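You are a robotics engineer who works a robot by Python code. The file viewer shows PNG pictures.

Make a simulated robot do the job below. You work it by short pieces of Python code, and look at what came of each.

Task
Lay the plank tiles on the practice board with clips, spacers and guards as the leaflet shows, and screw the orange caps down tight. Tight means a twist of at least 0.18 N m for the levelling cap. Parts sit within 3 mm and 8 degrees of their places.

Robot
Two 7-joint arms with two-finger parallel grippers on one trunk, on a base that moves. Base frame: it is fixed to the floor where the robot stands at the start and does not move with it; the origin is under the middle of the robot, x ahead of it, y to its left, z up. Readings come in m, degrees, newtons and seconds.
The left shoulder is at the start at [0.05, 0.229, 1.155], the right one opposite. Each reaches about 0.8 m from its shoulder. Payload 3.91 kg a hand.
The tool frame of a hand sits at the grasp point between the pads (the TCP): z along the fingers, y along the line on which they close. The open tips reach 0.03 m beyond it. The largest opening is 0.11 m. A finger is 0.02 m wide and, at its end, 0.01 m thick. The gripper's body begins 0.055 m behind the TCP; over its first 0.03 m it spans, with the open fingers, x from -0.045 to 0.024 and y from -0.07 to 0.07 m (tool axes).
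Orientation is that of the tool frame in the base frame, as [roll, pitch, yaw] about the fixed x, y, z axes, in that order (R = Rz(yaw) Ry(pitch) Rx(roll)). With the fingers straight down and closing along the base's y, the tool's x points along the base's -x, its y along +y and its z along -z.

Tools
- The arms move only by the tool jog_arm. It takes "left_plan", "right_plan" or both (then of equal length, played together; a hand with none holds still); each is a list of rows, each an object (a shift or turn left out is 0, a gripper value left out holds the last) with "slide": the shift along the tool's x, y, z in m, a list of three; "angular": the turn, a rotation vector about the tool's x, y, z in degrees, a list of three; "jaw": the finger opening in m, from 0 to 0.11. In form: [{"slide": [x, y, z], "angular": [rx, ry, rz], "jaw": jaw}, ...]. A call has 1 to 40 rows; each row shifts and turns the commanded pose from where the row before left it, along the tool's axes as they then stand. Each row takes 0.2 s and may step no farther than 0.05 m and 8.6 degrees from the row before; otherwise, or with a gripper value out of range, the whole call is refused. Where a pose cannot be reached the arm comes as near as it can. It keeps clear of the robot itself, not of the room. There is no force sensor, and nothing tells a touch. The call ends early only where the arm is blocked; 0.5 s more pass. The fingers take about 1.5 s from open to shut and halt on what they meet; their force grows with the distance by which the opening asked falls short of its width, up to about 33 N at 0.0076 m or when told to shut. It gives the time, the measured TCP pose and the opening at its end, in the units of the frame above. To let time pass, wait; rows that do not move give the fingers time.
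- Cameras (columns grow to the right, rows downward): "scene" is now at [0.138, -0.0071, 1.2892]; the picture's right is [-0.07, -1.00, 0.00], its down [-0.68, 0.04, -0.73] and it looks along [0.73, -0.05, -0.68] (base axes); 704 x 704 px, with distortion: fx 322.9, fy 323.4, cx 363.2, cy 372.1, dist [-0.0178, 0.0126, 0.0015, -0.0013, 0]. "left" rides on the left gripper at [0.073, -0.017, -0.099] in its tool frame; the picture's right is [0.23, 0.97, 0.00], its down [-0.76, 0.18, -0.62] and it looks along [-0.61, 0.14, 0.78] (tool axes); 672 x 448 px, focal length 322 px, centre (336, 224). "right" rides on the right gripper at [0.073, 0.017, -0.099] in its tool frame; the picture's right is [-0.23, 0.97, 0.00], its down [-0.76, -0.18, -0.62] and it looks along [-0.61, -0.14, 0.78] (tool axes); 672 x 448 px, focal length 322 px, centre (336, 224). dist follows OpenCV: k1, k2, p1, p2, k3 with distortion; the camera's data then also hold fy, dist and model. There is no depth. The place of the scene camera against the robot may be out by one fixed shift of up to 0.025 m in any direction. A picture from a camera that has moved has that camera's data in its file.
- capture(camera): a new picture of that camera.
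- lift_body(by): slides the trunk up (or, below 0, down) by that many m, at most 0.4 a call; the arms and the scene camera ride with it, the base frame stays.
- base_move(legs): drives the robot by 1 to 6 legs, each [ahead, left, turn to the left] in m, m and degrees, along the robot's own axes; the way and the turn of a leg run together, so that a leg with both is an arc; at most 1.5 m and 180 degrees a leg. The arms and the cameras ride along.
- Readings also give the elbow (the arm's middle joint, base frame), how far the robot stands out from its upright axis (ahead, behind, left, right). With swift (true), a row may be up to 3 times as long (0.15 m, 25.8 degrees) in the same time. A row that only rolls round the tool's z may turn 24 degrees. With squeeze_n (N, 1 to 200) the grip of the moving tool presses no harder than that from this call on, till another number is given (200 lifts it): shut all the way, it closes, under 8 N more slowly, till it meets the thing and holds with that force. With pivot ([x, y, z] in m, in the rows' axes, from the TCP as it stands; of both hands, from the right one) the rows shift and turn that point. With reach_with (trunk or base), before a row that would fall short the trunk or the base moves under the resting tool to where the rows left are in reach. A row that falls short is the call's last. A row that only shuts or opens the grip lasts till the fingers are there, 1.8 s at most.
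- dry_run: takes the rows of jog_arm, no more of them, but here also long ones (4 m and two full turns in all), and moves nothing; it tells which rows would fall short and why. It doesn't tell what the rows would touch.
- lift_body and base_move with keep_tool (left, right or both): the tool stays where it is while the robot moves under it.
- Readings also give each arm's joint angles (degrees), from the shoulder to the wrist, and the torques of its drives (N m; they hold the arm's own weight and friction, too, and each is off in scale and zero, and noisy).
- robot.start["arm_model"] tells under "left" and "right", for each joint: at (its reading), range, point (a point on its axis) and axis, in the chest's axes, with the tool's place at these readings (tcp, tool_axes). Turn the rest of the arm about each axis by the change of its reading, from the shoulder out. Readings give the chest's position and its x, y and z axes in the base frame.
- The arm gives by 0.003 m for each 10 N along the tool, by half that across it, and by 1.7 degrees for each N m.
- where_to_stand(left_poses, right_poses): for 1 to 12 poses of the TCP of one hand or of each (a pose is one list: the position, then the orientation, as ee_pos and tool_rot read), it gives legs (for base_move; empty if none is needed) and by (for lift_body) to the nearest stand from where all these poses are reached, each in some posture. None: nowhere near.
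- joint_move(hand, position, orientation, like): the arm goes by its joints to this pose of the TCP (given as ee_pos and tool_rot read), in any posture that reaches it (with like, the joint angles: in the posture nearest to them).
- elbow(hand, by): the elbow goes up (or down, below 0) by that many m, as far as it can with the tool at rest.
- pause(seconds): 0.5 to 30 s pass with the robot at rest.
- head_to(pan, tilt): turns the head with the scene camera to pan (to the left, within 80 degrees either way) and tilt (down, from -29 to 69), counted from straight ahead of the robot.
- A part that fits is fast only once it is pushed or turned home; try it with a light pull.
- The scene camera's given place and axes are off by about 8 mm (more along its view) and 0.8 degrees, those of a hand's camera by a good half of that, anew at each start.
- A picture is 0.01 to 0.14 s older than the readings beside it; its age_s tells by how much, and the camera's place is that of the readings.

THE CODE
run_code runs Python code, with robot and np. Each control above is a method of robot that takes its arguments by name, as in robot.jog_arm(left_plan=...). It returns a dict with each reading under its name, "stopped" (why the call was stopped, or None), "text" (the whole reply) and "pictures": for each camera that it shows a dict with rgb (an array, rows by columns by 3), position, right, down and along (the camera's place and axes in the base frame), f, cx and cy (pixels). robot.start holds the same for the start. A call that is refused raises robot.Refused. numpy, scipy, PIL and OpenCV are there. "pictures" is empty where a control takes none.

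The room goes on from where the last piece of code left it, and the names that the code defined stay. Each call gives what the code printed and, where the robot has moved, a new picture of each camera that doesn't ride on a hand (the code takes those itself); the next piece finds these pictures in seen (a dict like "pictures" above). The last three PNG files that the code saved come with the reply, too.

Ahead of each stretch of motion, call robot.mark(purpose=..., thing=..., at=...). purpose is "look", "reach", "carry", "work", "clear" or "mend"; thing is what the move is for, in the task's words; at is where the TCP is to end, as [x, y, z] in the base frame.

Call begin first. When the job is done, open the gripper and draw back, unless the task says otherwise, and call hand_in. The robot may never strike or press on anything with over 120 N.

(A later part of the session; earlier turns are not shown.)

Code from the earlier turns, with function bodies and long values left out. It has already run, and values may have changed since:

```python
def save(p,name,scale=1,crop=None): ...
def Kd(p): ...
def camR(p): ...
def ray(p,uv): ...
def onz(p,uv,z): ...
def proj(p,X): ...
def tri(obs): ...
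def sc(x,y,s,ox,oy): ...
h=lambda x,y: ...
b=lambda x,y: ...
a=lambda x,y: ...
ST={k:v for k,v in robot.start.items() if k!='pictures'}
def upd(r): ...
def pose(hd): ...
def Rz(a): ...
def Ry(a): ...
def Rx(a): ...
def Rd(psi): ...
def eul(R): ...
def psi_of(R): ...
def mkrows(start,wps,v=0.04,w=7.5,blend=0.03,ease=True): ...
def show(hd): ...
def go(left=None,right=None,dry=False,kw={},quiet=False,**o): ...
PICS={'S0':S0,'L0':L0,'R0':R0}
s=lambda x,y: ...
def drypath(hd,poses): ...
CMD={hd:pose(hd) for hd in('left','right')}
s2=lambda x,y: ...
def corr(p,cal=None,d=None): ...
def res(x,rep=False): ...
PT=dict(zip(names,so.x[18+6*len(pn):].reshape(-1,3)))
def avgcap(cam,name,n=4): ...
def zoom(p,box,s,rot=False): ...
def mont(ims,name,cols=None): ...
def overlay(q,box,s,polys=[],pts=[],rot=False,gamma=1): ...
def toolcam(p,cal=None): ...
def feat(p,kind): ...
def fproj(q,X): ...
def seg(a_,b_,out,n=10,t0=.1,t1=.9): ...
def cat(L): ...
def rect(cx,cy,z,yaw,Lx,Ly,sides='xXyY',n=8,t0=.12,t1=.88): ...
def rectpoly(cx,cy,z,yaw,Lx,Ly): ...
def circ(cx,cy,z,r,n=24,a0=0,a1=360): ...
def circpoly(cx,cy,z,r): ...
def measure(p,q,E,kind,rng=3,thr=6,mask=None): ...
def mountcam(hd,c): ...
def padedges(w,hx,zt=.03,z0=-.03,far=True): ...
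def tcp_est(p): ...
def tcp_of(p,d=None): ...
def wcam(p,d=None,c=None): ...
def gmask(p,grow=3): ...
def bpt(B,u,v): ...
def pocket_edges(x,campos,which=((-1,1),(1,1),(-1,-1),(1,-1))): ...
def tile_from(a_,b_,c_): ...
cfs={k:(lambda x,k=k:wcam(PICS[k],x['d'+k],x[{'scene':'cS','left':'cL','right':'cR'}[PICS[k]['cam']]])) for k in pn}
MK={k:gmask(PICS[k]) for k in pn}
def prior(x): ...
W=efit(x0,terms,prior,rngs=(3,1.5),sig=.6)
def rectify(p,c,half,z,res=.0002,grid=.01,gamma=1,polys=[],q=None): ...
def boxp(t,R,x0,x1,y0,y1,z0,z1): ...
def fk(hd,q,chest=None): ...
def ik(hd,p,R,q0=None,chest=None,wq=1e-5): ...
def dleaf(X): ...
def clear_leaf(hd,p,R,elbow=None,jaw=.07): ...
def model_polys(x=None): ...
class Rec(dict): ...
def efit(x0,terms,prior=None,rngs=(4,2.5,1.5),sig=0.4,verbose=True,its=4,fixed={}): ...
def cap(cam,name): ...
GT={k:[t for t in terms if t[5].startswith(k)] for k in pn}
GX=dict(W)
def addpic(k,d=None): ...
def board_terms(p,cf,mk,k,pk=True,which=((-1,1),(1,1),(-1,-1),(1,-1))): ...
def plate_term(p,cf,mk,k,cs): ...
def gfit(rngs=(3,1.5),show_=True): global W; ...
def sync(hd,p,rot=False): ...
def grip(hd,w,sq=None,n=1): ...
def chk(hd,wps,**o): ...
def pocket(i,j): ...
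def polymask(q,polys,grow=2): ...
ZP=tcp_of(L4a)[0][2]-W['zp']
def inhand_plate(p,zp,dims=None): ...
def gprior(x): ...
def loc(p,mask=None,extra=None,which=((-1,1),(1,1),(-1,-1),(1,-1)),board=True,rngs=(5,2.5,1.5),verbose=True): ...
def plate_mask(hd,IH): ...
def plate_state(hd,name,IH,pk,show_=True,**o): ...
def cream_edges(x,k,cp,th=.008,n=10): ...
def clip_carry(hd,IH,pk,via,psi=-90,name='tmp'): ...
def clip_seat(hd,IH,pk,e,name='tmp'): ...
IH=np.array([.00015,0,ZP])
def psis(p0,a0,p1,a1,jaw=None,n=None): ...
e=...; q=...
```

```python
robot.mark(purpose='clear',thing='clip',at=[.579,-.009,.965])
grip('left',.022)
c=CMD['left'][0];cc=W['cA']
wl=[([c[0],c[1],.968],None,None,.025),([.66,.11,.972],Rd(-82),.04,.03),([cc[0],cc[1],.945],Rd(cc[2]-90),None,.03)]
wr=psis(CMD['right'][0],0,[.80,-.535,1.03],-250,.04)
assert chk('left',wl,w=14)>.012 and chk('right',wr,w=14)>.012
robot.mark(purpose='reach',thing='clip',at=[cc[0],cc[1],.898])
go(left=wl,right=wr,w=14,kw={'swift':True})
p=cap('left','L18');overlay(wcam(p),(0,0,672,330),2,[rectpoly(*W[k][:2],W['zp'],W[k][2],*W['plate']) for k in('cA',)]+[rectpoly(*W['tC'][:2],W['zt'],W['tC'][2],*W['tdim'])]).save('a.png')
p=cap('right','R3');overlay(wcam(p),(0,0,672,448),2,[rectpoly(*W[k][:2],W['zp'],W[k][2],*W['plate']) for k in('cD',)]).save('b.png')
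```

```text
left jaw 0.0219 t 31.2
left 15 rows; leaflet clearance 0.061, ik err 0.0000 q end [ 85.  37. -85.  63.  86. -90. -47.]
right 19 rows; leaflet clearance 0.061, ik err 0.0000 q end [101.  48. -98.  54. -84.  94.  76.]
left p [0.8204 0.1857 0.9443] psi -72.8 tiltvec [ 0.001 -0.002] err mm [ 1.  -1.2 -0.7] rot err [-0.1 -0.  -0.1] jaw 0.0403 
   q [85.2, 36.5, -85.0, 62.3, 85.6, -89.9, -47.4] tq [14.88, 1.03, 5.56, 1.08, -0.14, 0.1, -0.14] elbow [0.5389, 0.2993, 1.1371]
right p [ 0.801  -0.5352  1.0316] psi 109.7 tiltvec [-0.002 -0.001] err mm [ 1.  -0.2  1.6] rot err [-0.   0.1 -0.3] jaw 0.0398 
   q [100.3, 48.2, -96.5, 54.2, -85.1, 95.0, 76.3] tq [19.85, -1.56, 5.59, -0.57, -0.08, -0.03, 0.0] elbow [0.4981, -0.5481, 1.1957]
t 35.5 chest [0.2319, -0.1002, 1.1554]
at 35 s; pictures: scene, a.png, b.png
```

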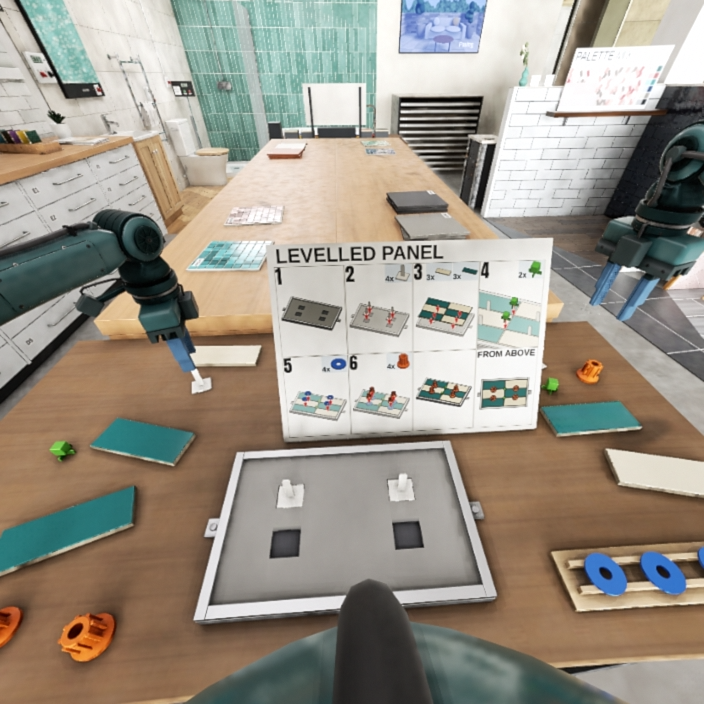

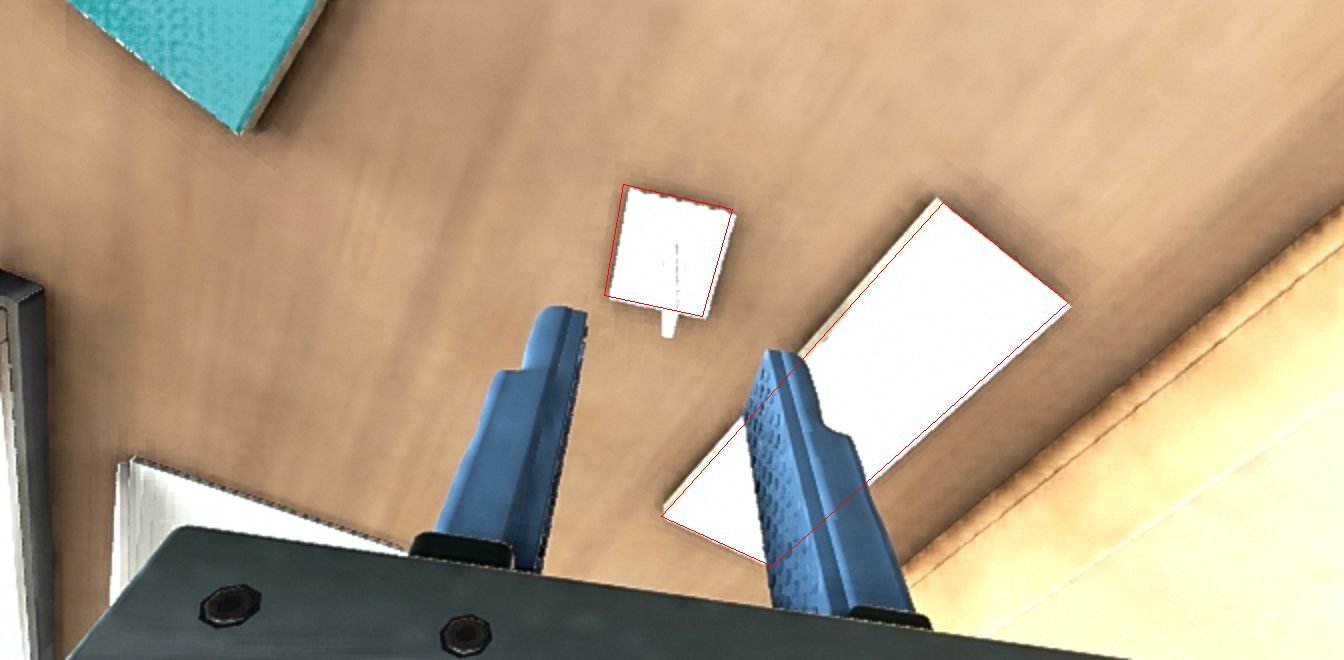

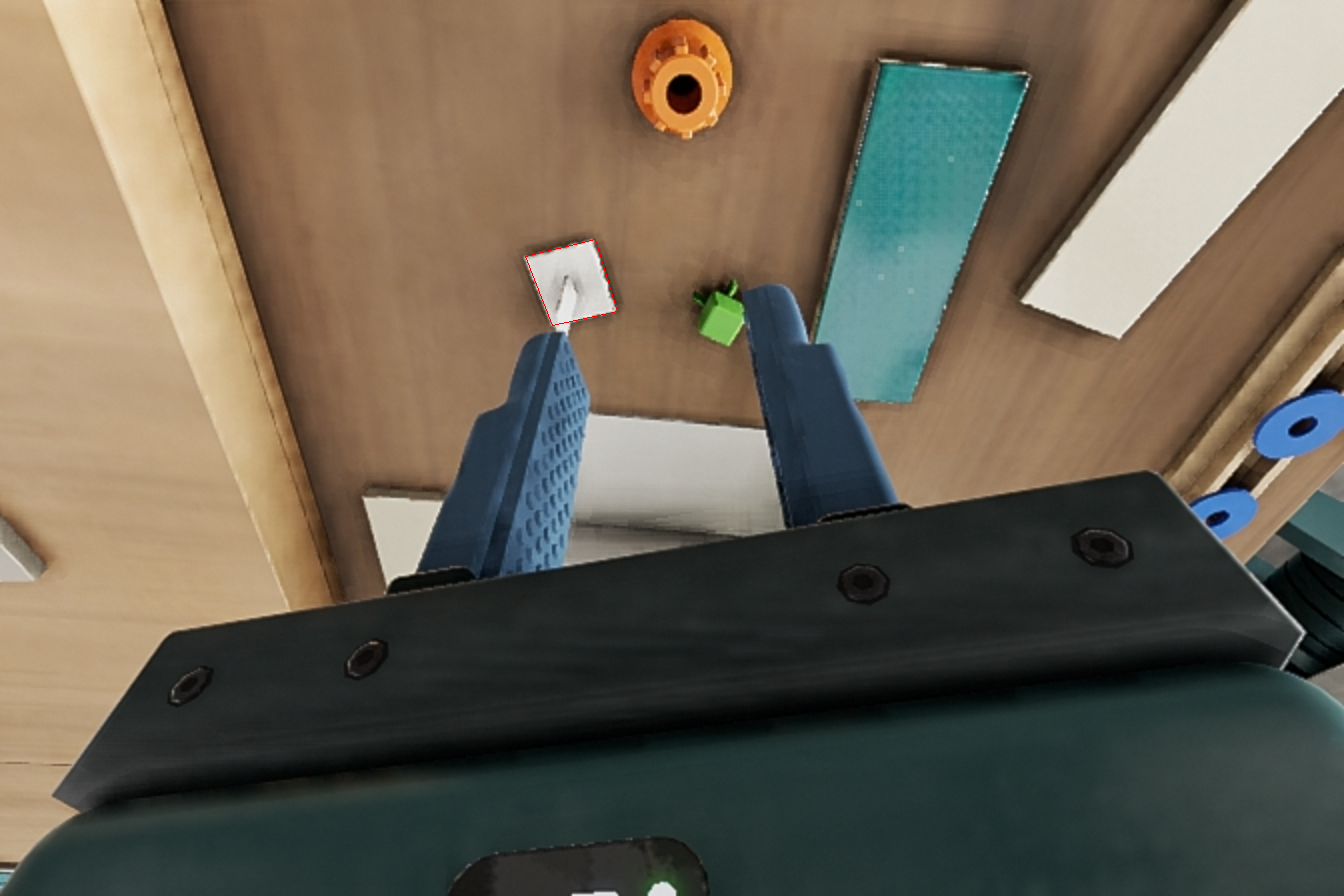

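```python
p,cf,mk=addpic('L18');cp=np.array(p['position'])
GT['L18']=[plate_term(p,cf,mk,'L18',('cA',)),(p,cf,lambda x,cp=cp:cream_edges(x,'tC',cp),'B',mk,'L18tC'),(p,cf,lambda x:rect(*x['tF'][:2],x['zt'],x['tF'][2],*x['tdim'],n=20,t0=.03,t1=.97),'teal',mk,'L18t')]
p,cf,mk=addpic('R3');cp=np.array(p['position'])
GX['tD']=np.r_[(PT['cR0']+PT['cR3'])[:2]/2+[-.028,.007],-13.3]
GT['R3']=[plate_term(p,cf,mk,'R3',('cD',)),(p,cf,lambda x:rect(*x['tR'][:2],x['zt'],x['tR'][2],*x['tdim'],n=12),'teal',mk,'R3t')]
for k in('R3','R2','R1','S2','S1'):
    cp=np.array(PICS[k]['position']);GT[k].append((PICS[k],cfs[k],lambda x,cp=cp:cream_edges(x,'tD',cp),'B',MK[k],k+'tD'))
p,cf,mk=addpic('L16',L16['dd']);GT['L16']=board_terms(p,cf,mk|plate_mask('left',IH),'L16',True,((-1,1),(1,1),(-1,-1)))
gfit(rngs=(5,2.5,1.5),show_=False)
for k in('B','zb','zr','pitch','pk','inner','tC','tD','tR','tF','tN','tdim','zt','zp','cA','cD','dL18','dR3','cL','cR'): print(k,W[k])
q=wcam(R3);print('hidden tile',[onz(q,h(*u),W['zt']) for u in((362,497),(443,501),(388,587))],'leaf base',[onz(q,h(*u),.85) for u in((590,414),(765,430))],'table far edge',[onz(q,h(*u),.848) for u in((165,0),(343,598))])
overlay(q,(0,0,672,330),2,[rectpoly(*W[k][:2],W['zt'],W[k][2],*W['tdim']) for k in('tD','tR')]).save('b.png')
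sync('left',L18);sync('right',R3);cc=W['cA'];cd=W['cD']
wr=[([cd[0],cd[1]-.003,.945],Rd(cd[2]+90),None,.03)];assert chk('right',wr)>.012
go(left=[([cc[0],cc[1],.898],Rd(cc[2]-90),.018,.02)],right=wr,quiet=True)
grip('left',0);p=cap('left','L19');x,q=inhand_plate(p,ZP);xL=x
p=cap('right','R4');overlay(wcam(p),(0,0,672,330),2,[rectpoly(*W[k][:2],W['zp'],W[k][2],*W['plate']) for k in('cD',)]).save('a.png');show('right')
```

```text
8.665238380432129
B [ 0.549  -0.0857 -0.0639]
zb 0.8636718420758533
zr 0.8683597772877867
pitch [0.0608 0.1529]
pk [0.0324 0.0355]
inner [0.1812 0.3043]
tC [ 0.9044  0.1656 -2.9468]
tD [  0.5833  -0.5631 -13.5176]
tR [ 0.6924 -0.5094  2.0978]
tF [  0.6953   0.2409 -16.063 ]
tN [ 0.5611  0.2783 20.0545]
tdim [0.0576 0.1498]
zt 0.8561876133446424
zp 0.8505173530722031
cA [ 0.8198  0.187  17.2377]
cD [ 0.8369 -0.4794 20.8715]
dL18 [-0.0011  0.0003 -0.0002  0.0002  0.0002  0.0002]
dR3 [-0.     -0.0003 -0.0001  0.0004 -0.0005  0.    ]
cL [ 0.0039 -0.0007  0.0002 -0.0039  0.0028  0.0067]
cR [-0.0014  0.0012 -0.002   0.0043  0.008   0.0044]
hidden tile [array([ 0.9535, -0.3381,  0.8562]), array([ 0.9076, -0.3399,  0.8562]), array([ 0.951 , -0.2583,  0.8562])] leaf base [array([ 0.8255, -0.4067,  0.85  ]), array([ 0.7303, -0.4064,  0.85  ])] table far edge [array([ 0.9843, -0.5712,  0.848 ]), array([ 0.9874, -0.2329,  0.848 ])]
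sync left [ 0.07  0.   -0.8 ] [-0.03 -0.11 -0.06]
sync right [ 0.23 -0.67  0.85] [ 0.01  0.08 -0.27]
right 5 rows; leaflet clearance 0.029, ik err 0.0000 q end [ 91.  39. -97.  47. -85.  86.  77.]
left jaw 0.0012 t 37.4
fit 0:64/0.25
in hand [ 0.5527 -0.0276  0.1716] [35.4656 32.067 ]
right p [ 0.8358 -0.4823  0.9462] psi 110.8 tiltvec [-0.002  0.001] err mm [-1.1  0.1  1.2] rot err [ 0.1  0.1 -0.1] jaw 0.0398 
   q [90.3, 38.5, -96.7, 46.6, -85.3, 85.5, 77.3] tq [22.67, 0.53, 5.06, -0.64, -0.03, 0.02, 0.01] elbow [0.5366, -0.5053, 1.1594]
at 37 s; pictures: scene, b.png, a.png
```

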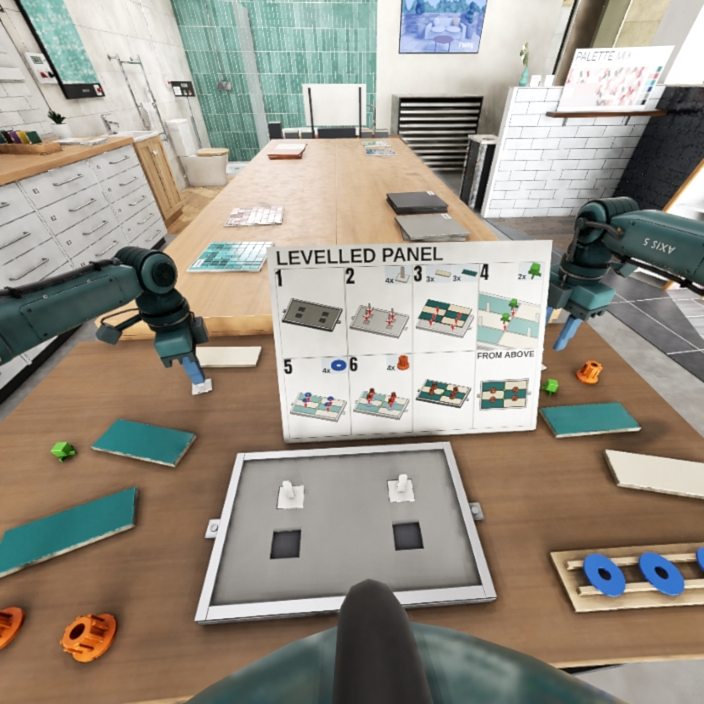

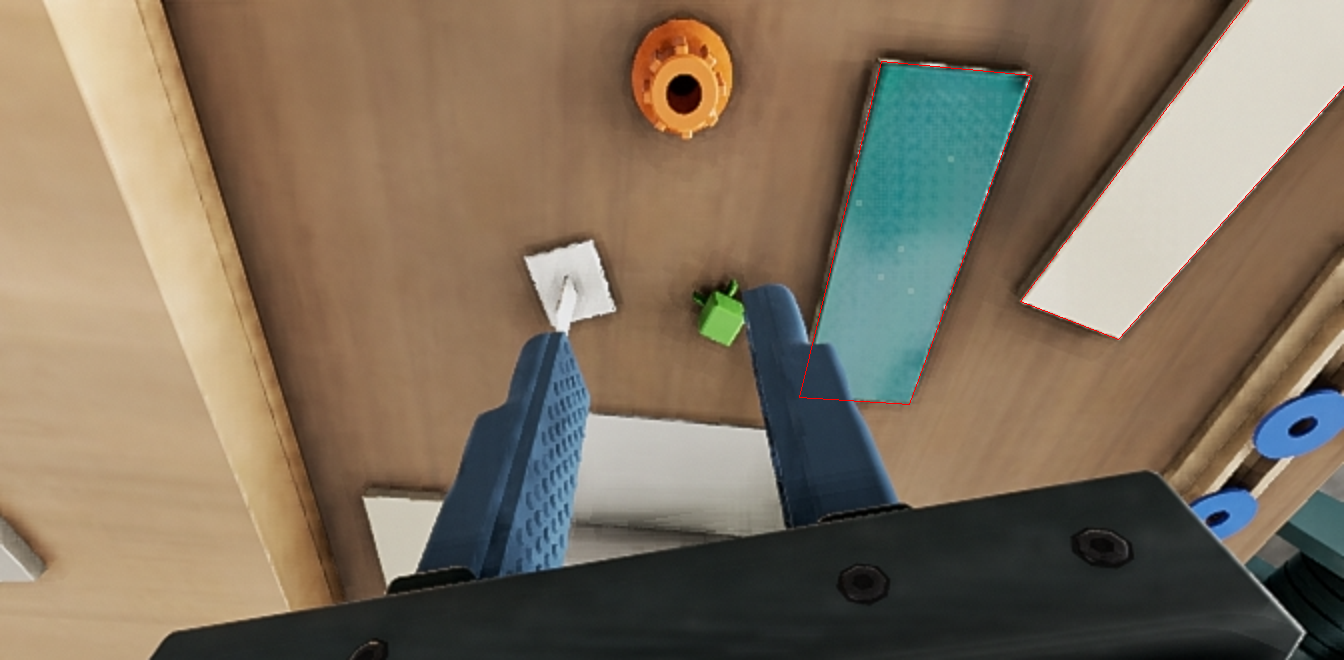

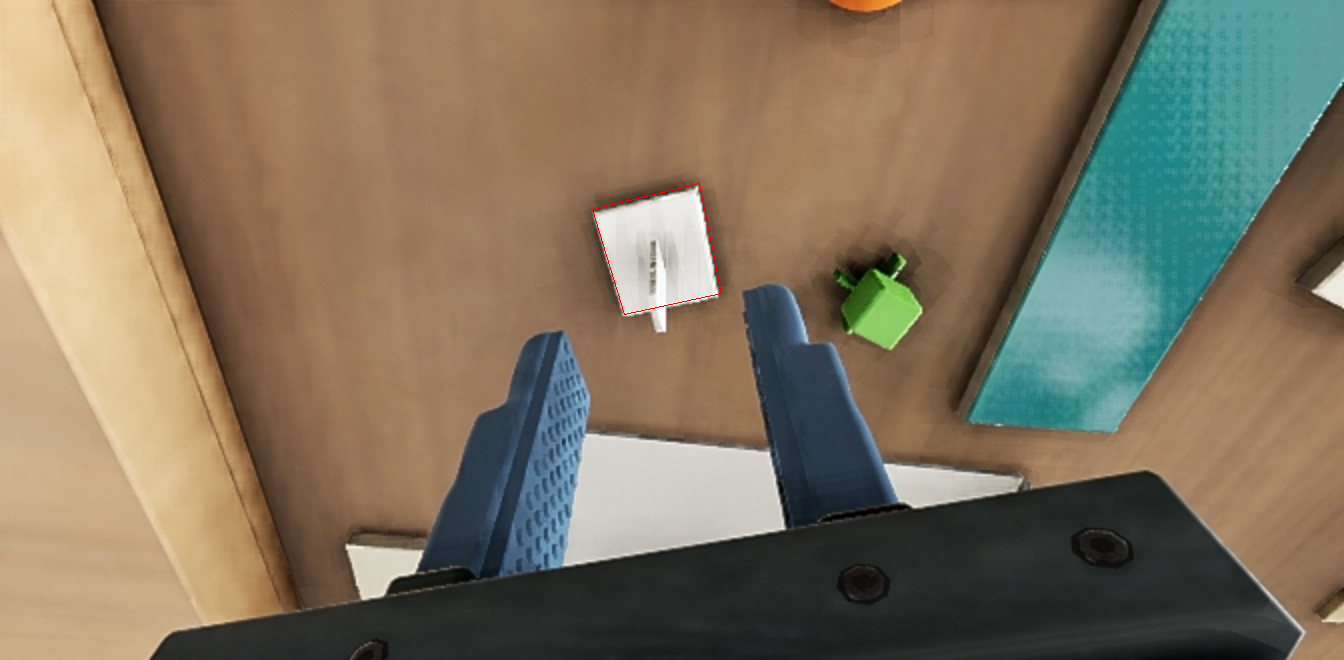

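```python
p,cf,mk=addpic('R4');GT['R4']=[plate_term(p,cf,mk,'R4',('cD',)),(p,cf,lambda x:rect(*x['tR'][:2],x['zt'],x['tR'][2],*x['tdim'],n=12),'teal',mk,'R4t')]
gfit(show_=False);sync('right',R4);cd=W['cD'];print(cd)
IH=np.array([.0002,0,.0472]);pk=pocket(-1,1);c=CMD['left'][0];R=Rd(-90);tg=np.r_[pk,W['zb']+.0062]-R@IH
wl=[([c[0],c[1],.945],None,None,.03),([.66,.14,.955],Rd(-82),None),([.525,.05,.955],R,None),([tg[0],tg[1],.948],R,None,.03),(tg,None,None,.018)]
wr=[([cd[0],cd[1],.898],Rd(cd[2]+90),.018,.02)]
assert chk('left',wl)>.012
robot.mark(purpose='carry',thing='clip',at=(tg-[0,0,.007]).tolist())
go(left=wl,right=wr,quiet=True)
e,t,R=plate_state('left','L20',IH,pk)
p=cap('right','R5');x,q=inhand_plate(p,.0473);overlay(q,(275,100,385,200),6,[rectpoly(*x['c'][:2],.0473,x['c'][2],*x['dim'])],[efit.M[0]]).save('b.png')
```

```text
5.660369396209717
sync right [-0.38 -0.92  0.77] [ 0.05  0.13 -0.1 ]
[ 0.8372 -0.4788 20.461 ]
left 15 rows; leaflet clearance 0.095, ik err 0.0000 q end [ 79.  35. -91. 133.  78. -91.   8.]
L20 plate top - pocket mm [0.77 1.59 5.95] psi -90.05 tilt [-0.0007  0.0023] true-cmd [ 0.8   1.48 -0.25] tq [8.88, 0.83, 5.37, 1.81, -0.17, 0.16, -0.16]
fit 0:53/0.13
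in hand [1.0503 0.1538 0.0058] [35.1689 32.3367]
at 41 s; pictures: scene, a.png, b.png
```

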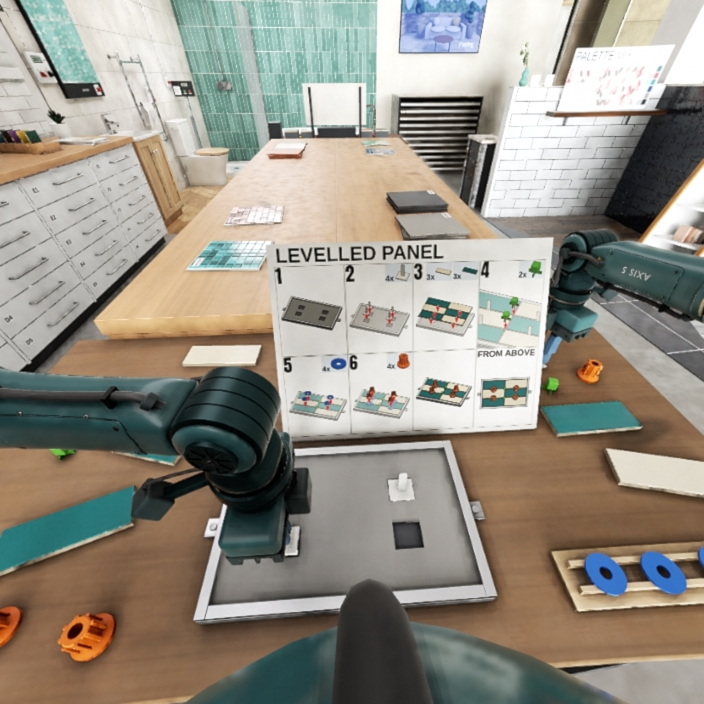

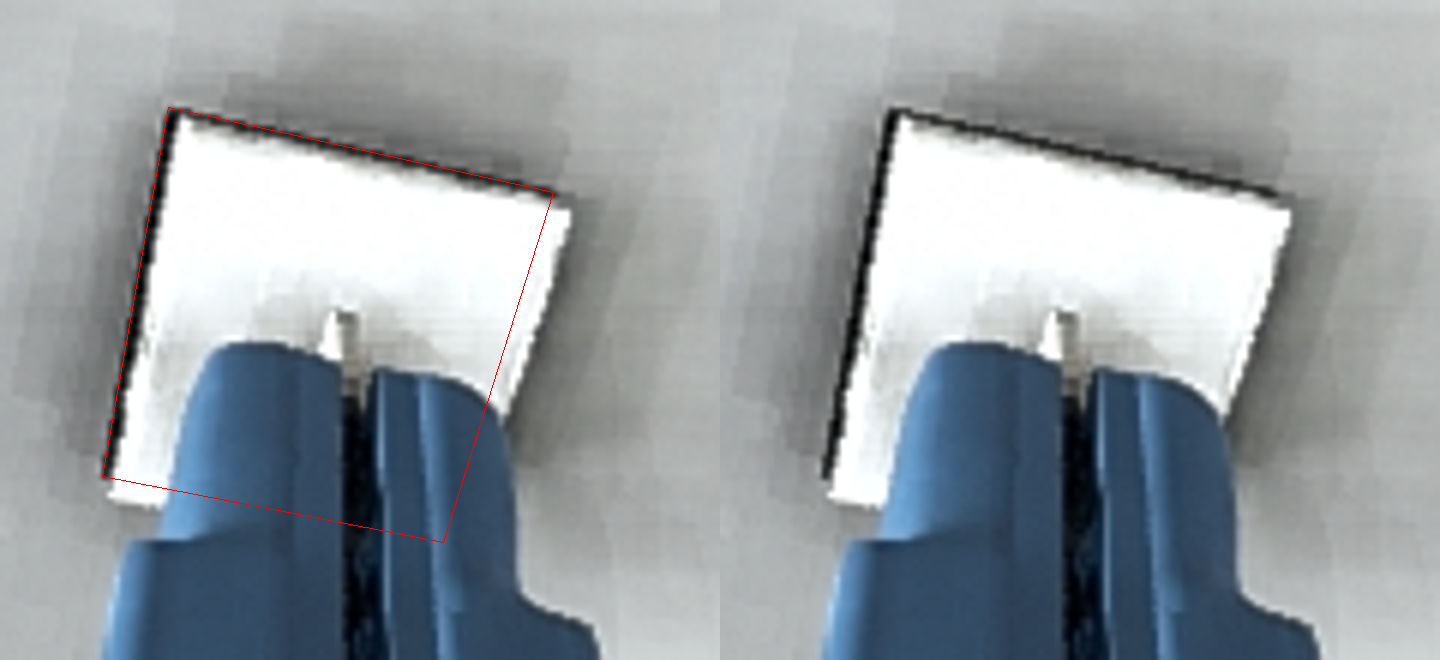

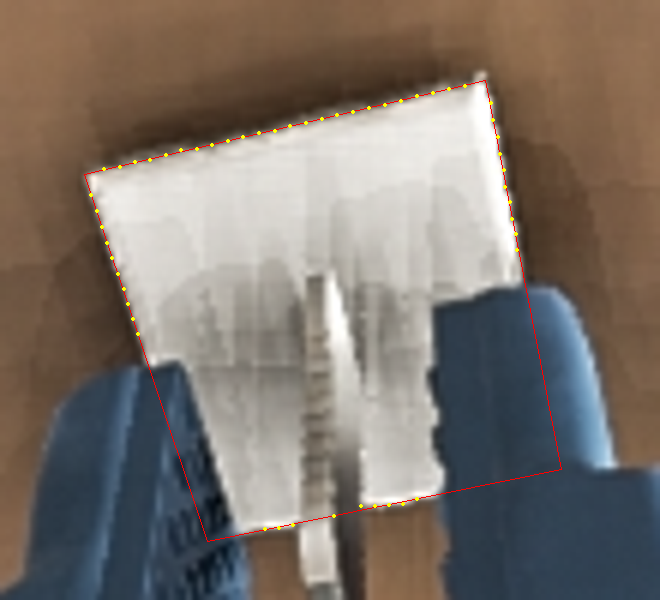

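```python
c=CMD['left'][0];ec=e*[1,.9,1]
go(left=[(c-[ec[0],ec[1],.0015],None,None,.0015),(c-ec-[0,0,.0032],None,None,.0035)],right=[(CMD['right'][0],None,0.0)],quiet=True,blend=0)
e,t,R=plate_state('left','L21',IH,pk);print(ST['right_gripper_width'])
p=cap('right','R6');x,q=inhand_plate(p,.0473);overlay(q,(275,100,385,200),6,[rectpoly(*x['c'][:2],.0473,x['c'][2],*x['dim'])],[efit.M[0]]).save('b.png')
```

```text
L21 plate top - pocket mm [ 0.23 -0.01 -0.73] psi -90.09 tilt [0.0018 0.0015] true-cmd [0.91 1.35 2.22] tq [6.94, 0.7, 4.03, 1.11, -0.34, 0.38, -0.17]
0.0012
fit 0:61/0.11
in hand [ 0.9532 -0.3065  0.1536] [35.2528 32.2964]
at 42 s; pictures: scene, a.png, b.png
```

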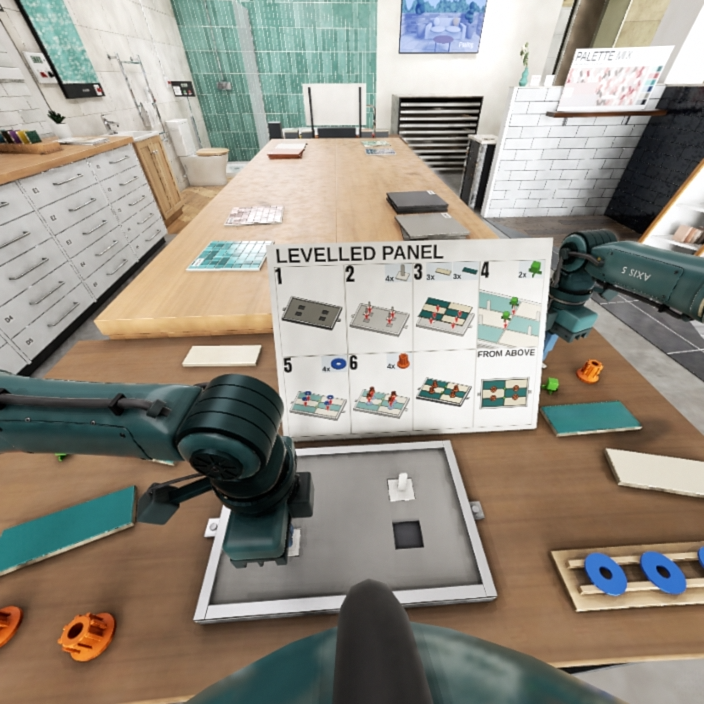

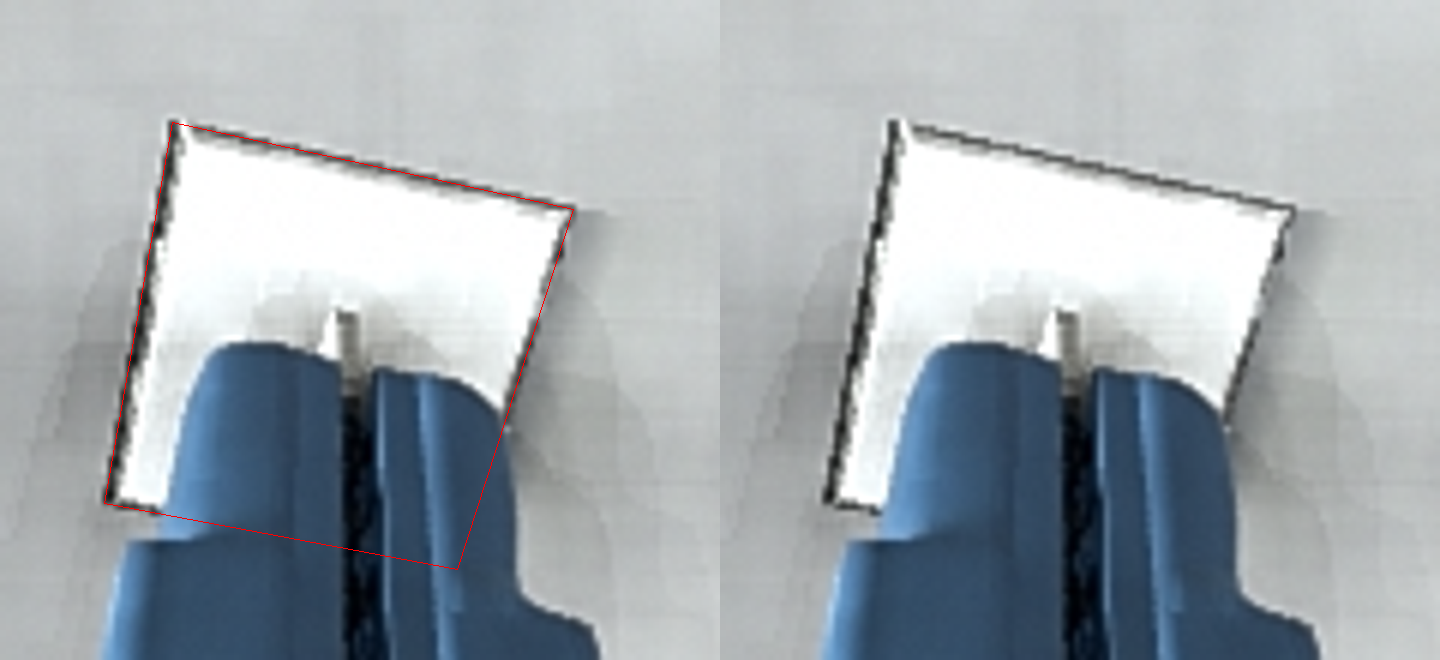

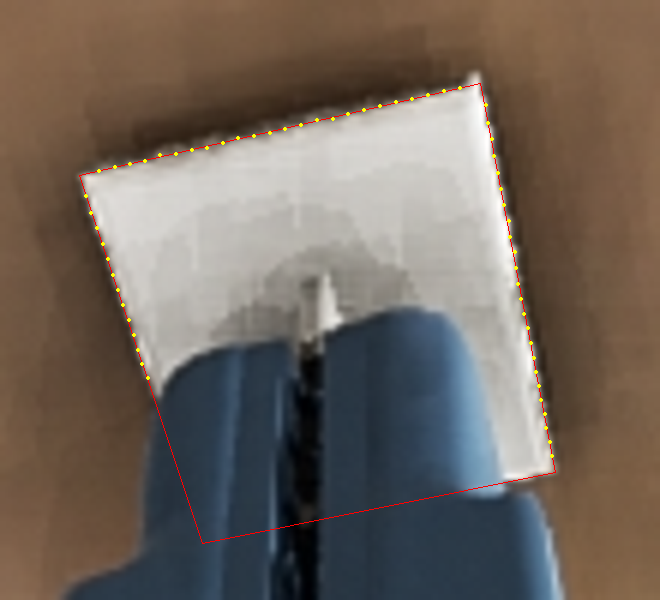

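```python
IHR=np.array([.00075,-.0002,.0473])
def tile_grasp(k,off=.02,psi0=-90,depth=.0035):
    x=W[k];R=Rd(x[2]+psi0);return np.r_[x[:2],W['zt']-depth+.03]-off*R[:,0],R
gp,gR=tile_grasp('tN');c=CMD['left'][0]
wl=[([c[0],c[1],.968],None,None,.025),([.535,.12,.975],Rd(-82),.085),(gp+[0,0,.035],gR,None,.03)]
pk=pocket(-1,-1);c=CMD['right'][0];R=Rd(-90);tg=np.r_[pk,W['zb']+.0062]-R@IHR
wr=[([c[0],c[1]-.003,.95],None,None,.025),([.74,-.53,.97],Rd(-232),None),([.60,-.47,.97],Rd(-165),None),([.53,-.33,.965],Rd(-110),None),([.518,-.22,.955],R,None),([tg[0],tg[1],.948],R,None,.03),(tg,None,None,.018)]
assert chk('left',wl)>.012 and chk('right',wr,w=13)>.012
go(left=wl,right=wr,w=13,dry=True,kw={'swift':True}) if 0 else None
robot.mark(purpose='clear',thing='clip',at=[.518,-.009,.968])
grip('left',.022)
robot.mark(purpose='carry',thing='clip',at=(tg-[0,0,.007]).tolist())
go(left=wl,right=wr,w=13,kw={'swift':True})
e,t,R=plate_state('right','R7',IHR,pk)
p=cap('left','L22');overlay(wcam(p),(0,0,672,330),2,[rectpoly(*W[k][:2],W['zt'],W[k][2],*W['tdim']) for k in('tN','tF')]+model_polys()).save('b.png')
overlay(wcam(R7),(0,0,672,330),2,model_polys()).save('c.png')
```

```text
left 12 rows; leaflet clearance 0.116, ik err 0.0000 q end [ 78.  85. -87. 125.  84. -83. -30.]
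right 22 rows; leaflet clearance 0.024, ik err 0.0000 q end [ 88.  28. -99. 130. -97.  84.  13.]
left jaw 0.0223 t 43.1
left p [0.5683 0.2596 0.9187] psi -70.3 tiltvec [ 0.004 -0.   ] err mm [0.4 0.1 1. ] rot err [-0.  -0.2 -0.4] jaw 0.0843 
   q [76.0, 84.6, -85.7, 124.5, 83.3, -82.5, -30.1] tq [5.26, 2.9, 5.56, 1.26, -0.16, 0.12, -0.13] elbow [0.3296, 0.435, 1.1483]
right p [ 0.5173 -0.1622  0.9166] psi -90.1 tiltvec [-0.002 -0.005] err mm [-1.4  0.6 -0.6] rot err [-0.3  0.1 -0.1] jaw 0.0012 
   q [89.6, 27.6, -101.2, 129.9, -97.5, 81.7, 13.1] tq [14.84, 0.88, 5.87, 1.08, -0.05, -0.05, -0.03] elbow [0.5671, -0.4571, 1.1539]
t 47.9 chest [0.2309, -0.1005, 1.1606]
R7 plate top - pocket mm [0.44 1.09 5.11] psi -90.01 tilt [-0.001  -0.0038] true-cmd [ 0.48  1.27 -1.08] tq [14.84, 0.88, 5.87, 1.08, -0.05, -0.05, -0.03]
at 48 s; pictures: scene, a.png, b.png, c.png
```

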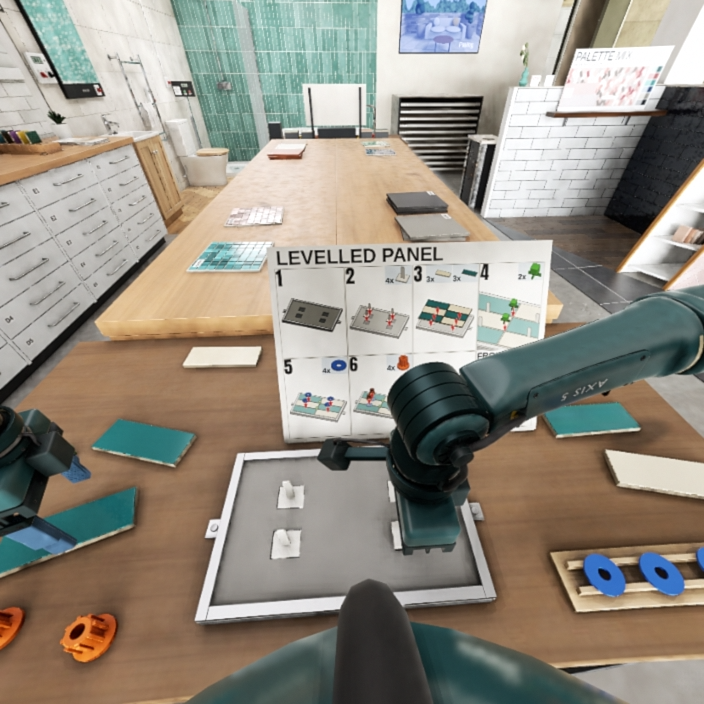

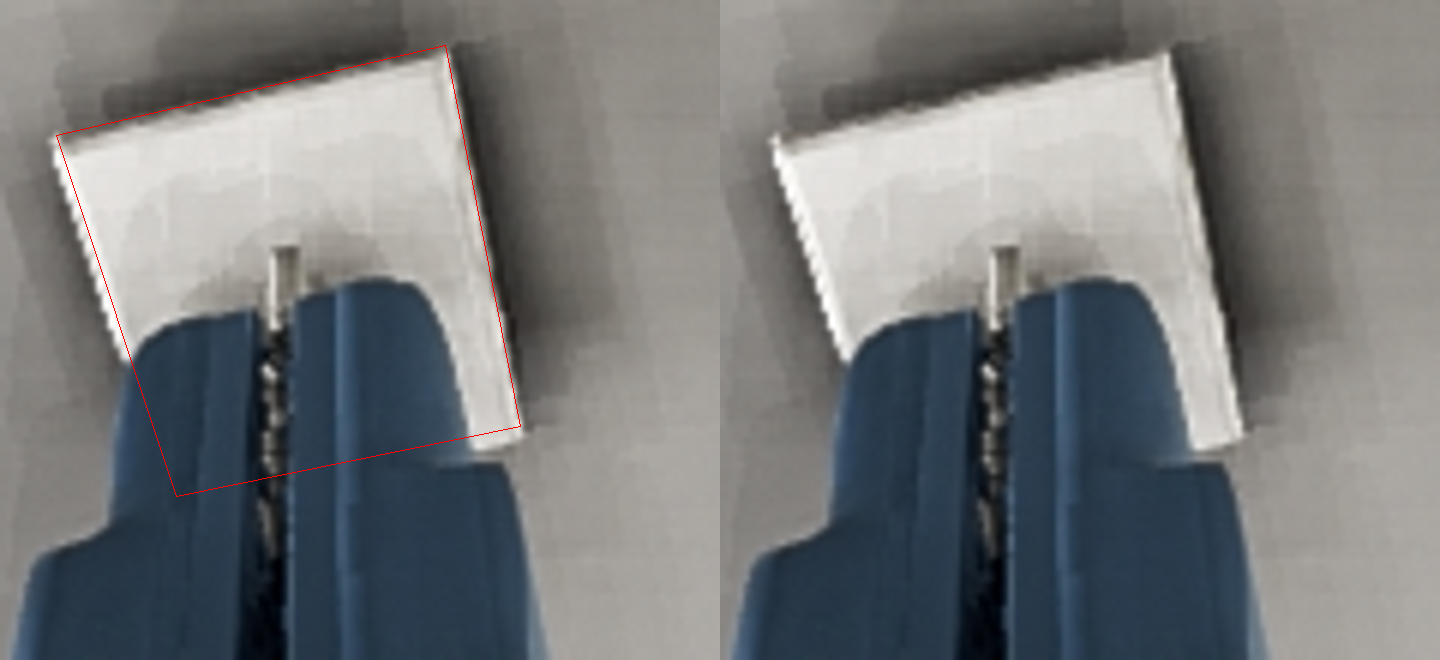

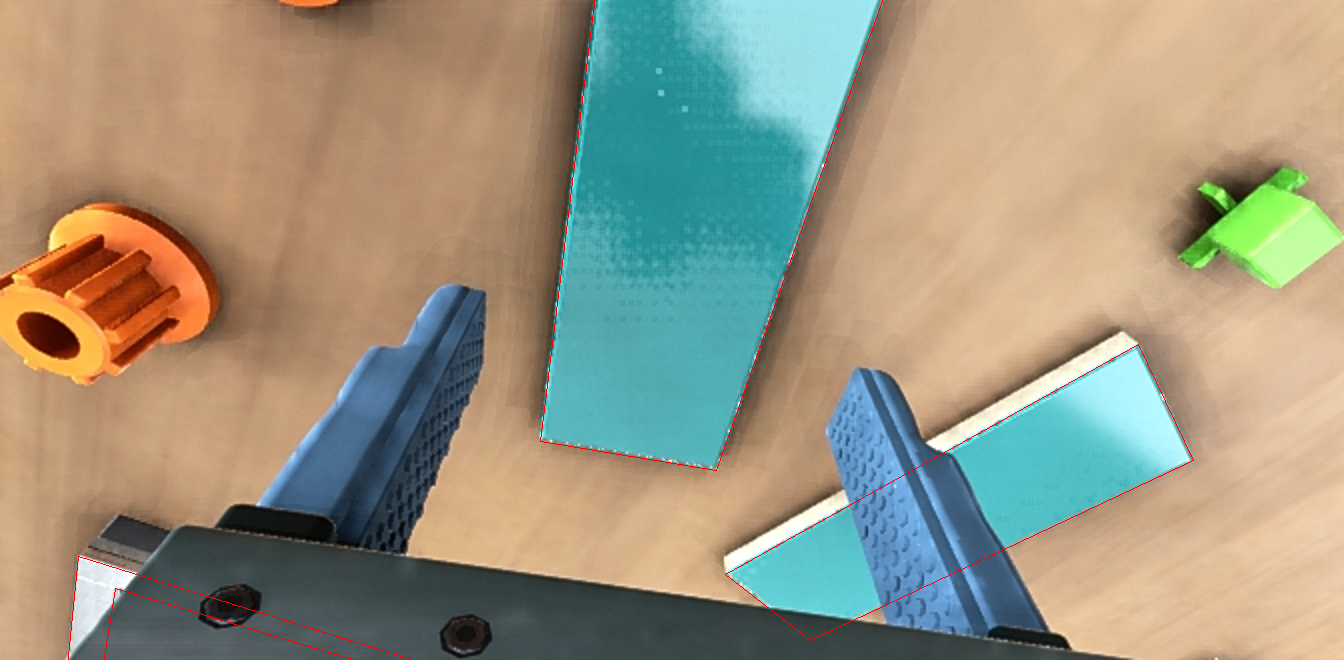

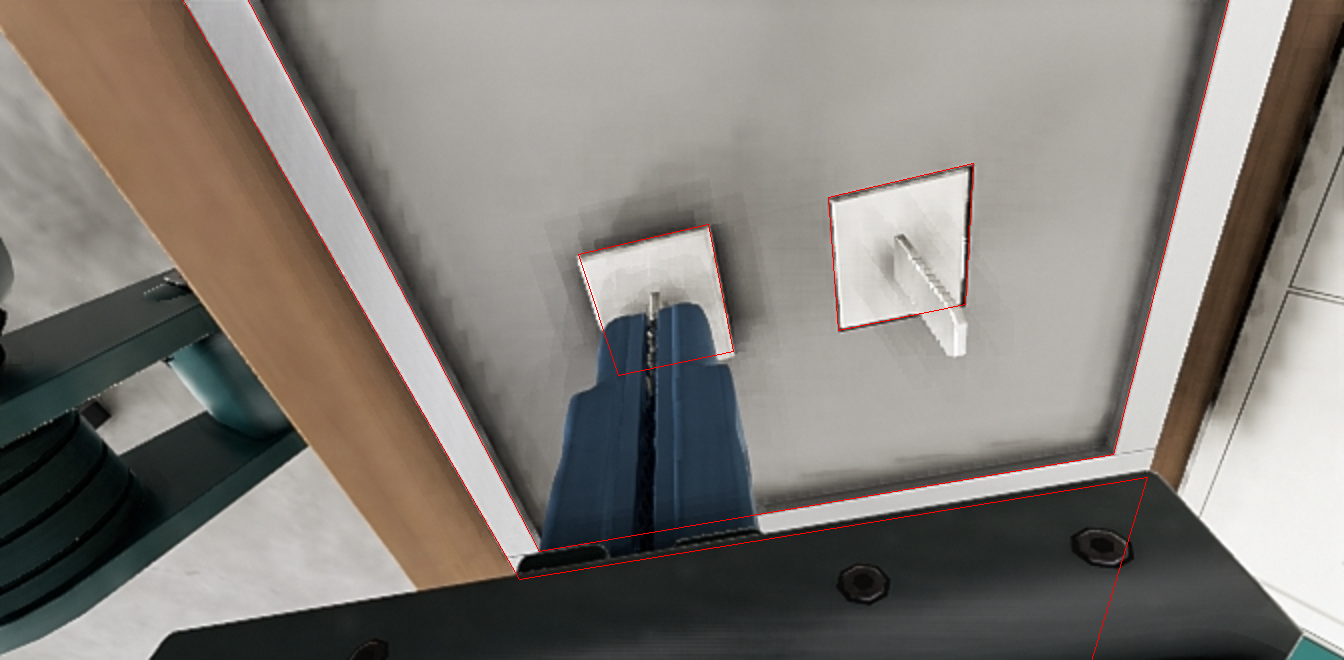

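```python
x,q=inhand_plate(R7,.0473)
e,t,R=clip_seat('right',IHR,pk,e,'R8')
p,cf,mk=addpic('L22');GT['L22']=[(p,cf,lambda x:cat([rect(*x[k][:2],x['zt'],x[k][2],*x['tdim'],n=14) for k in('tN','tF')]),'teal',mk,'L22t')]
p,cf,mk=addpic('R7',R7['dd']);GT['R7']=board_terms(p,cf,mk|plate_mask('right',IHR),'R7',False)
gfit(show_=False)
for k in('B','zb','zr','pitch','inner','tN','tF','tdim','zt','dL22','dR7'): print(k,W[k])
q=wcam(L22);print('thickness',[(lambda o,v,P:(P[2]-(o+v*np.dot(P[:2]-o[:2],v[:2])/np.dot(v[:2],v[:2]))[2]))(*ray(q,h(*b_)),onz(q,h(*t_),W['zt'])) for t_,b_ in(((1138,346),(1122,332)),((727,573),(724,558)))])
mont([overlay(q,(250,180,380,250),8,[rectpoly(*W['tN'][:2],W['zt'],W['tN'][2],*W['tdim'])]),overlay(q,(500,150,630,240),8,[rectpoly(*W['tF'][:2],z,W['tF'][2],*W['tdim']) for z in(W['zt'],W['zt']-.008)])],'b.png',1)
```

```text
fit 0:61/0.11
in hand [ 1.0289 -0.3718  0.0435] [35.2571 32.2613]
R8 plate top - pocket mm [ 0.1  -0.39 -1.6 ] psi -89.97 tilt [ 0.0004 -0.0031] true-cmd [0.52 0.85 0.11] tq [14.18, 0.23, 5.37, 1.25, -0.1, -0.06, 0.02]
5.640162467956543
B [ 0.5489 -0.0856 -0.0659]
zb 0.863630671628988
zr 0.8683157100251427
pitch [0.0608 0.1529]
inner [0.1812 0.3043]
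tN [ 0.561   0.2783 19.918 ]
tF [  0.6951   0.2409 -16.0684]
tdim [0.0577 0.1497]
zt 0.8561998552219678
dL22 [ 0.0004 -0.0004  0.0002 -0.0002 -0.0001  0.0008]
dR7 [ 0.0007  0.0003 -0.0002  0.0004 -0.0001  0.0004]
thickness [np.float64(0.008256540167034365), np.float64(0.00756680251194497)]
at 49 s; pictures: scene, a.png, b.png
```

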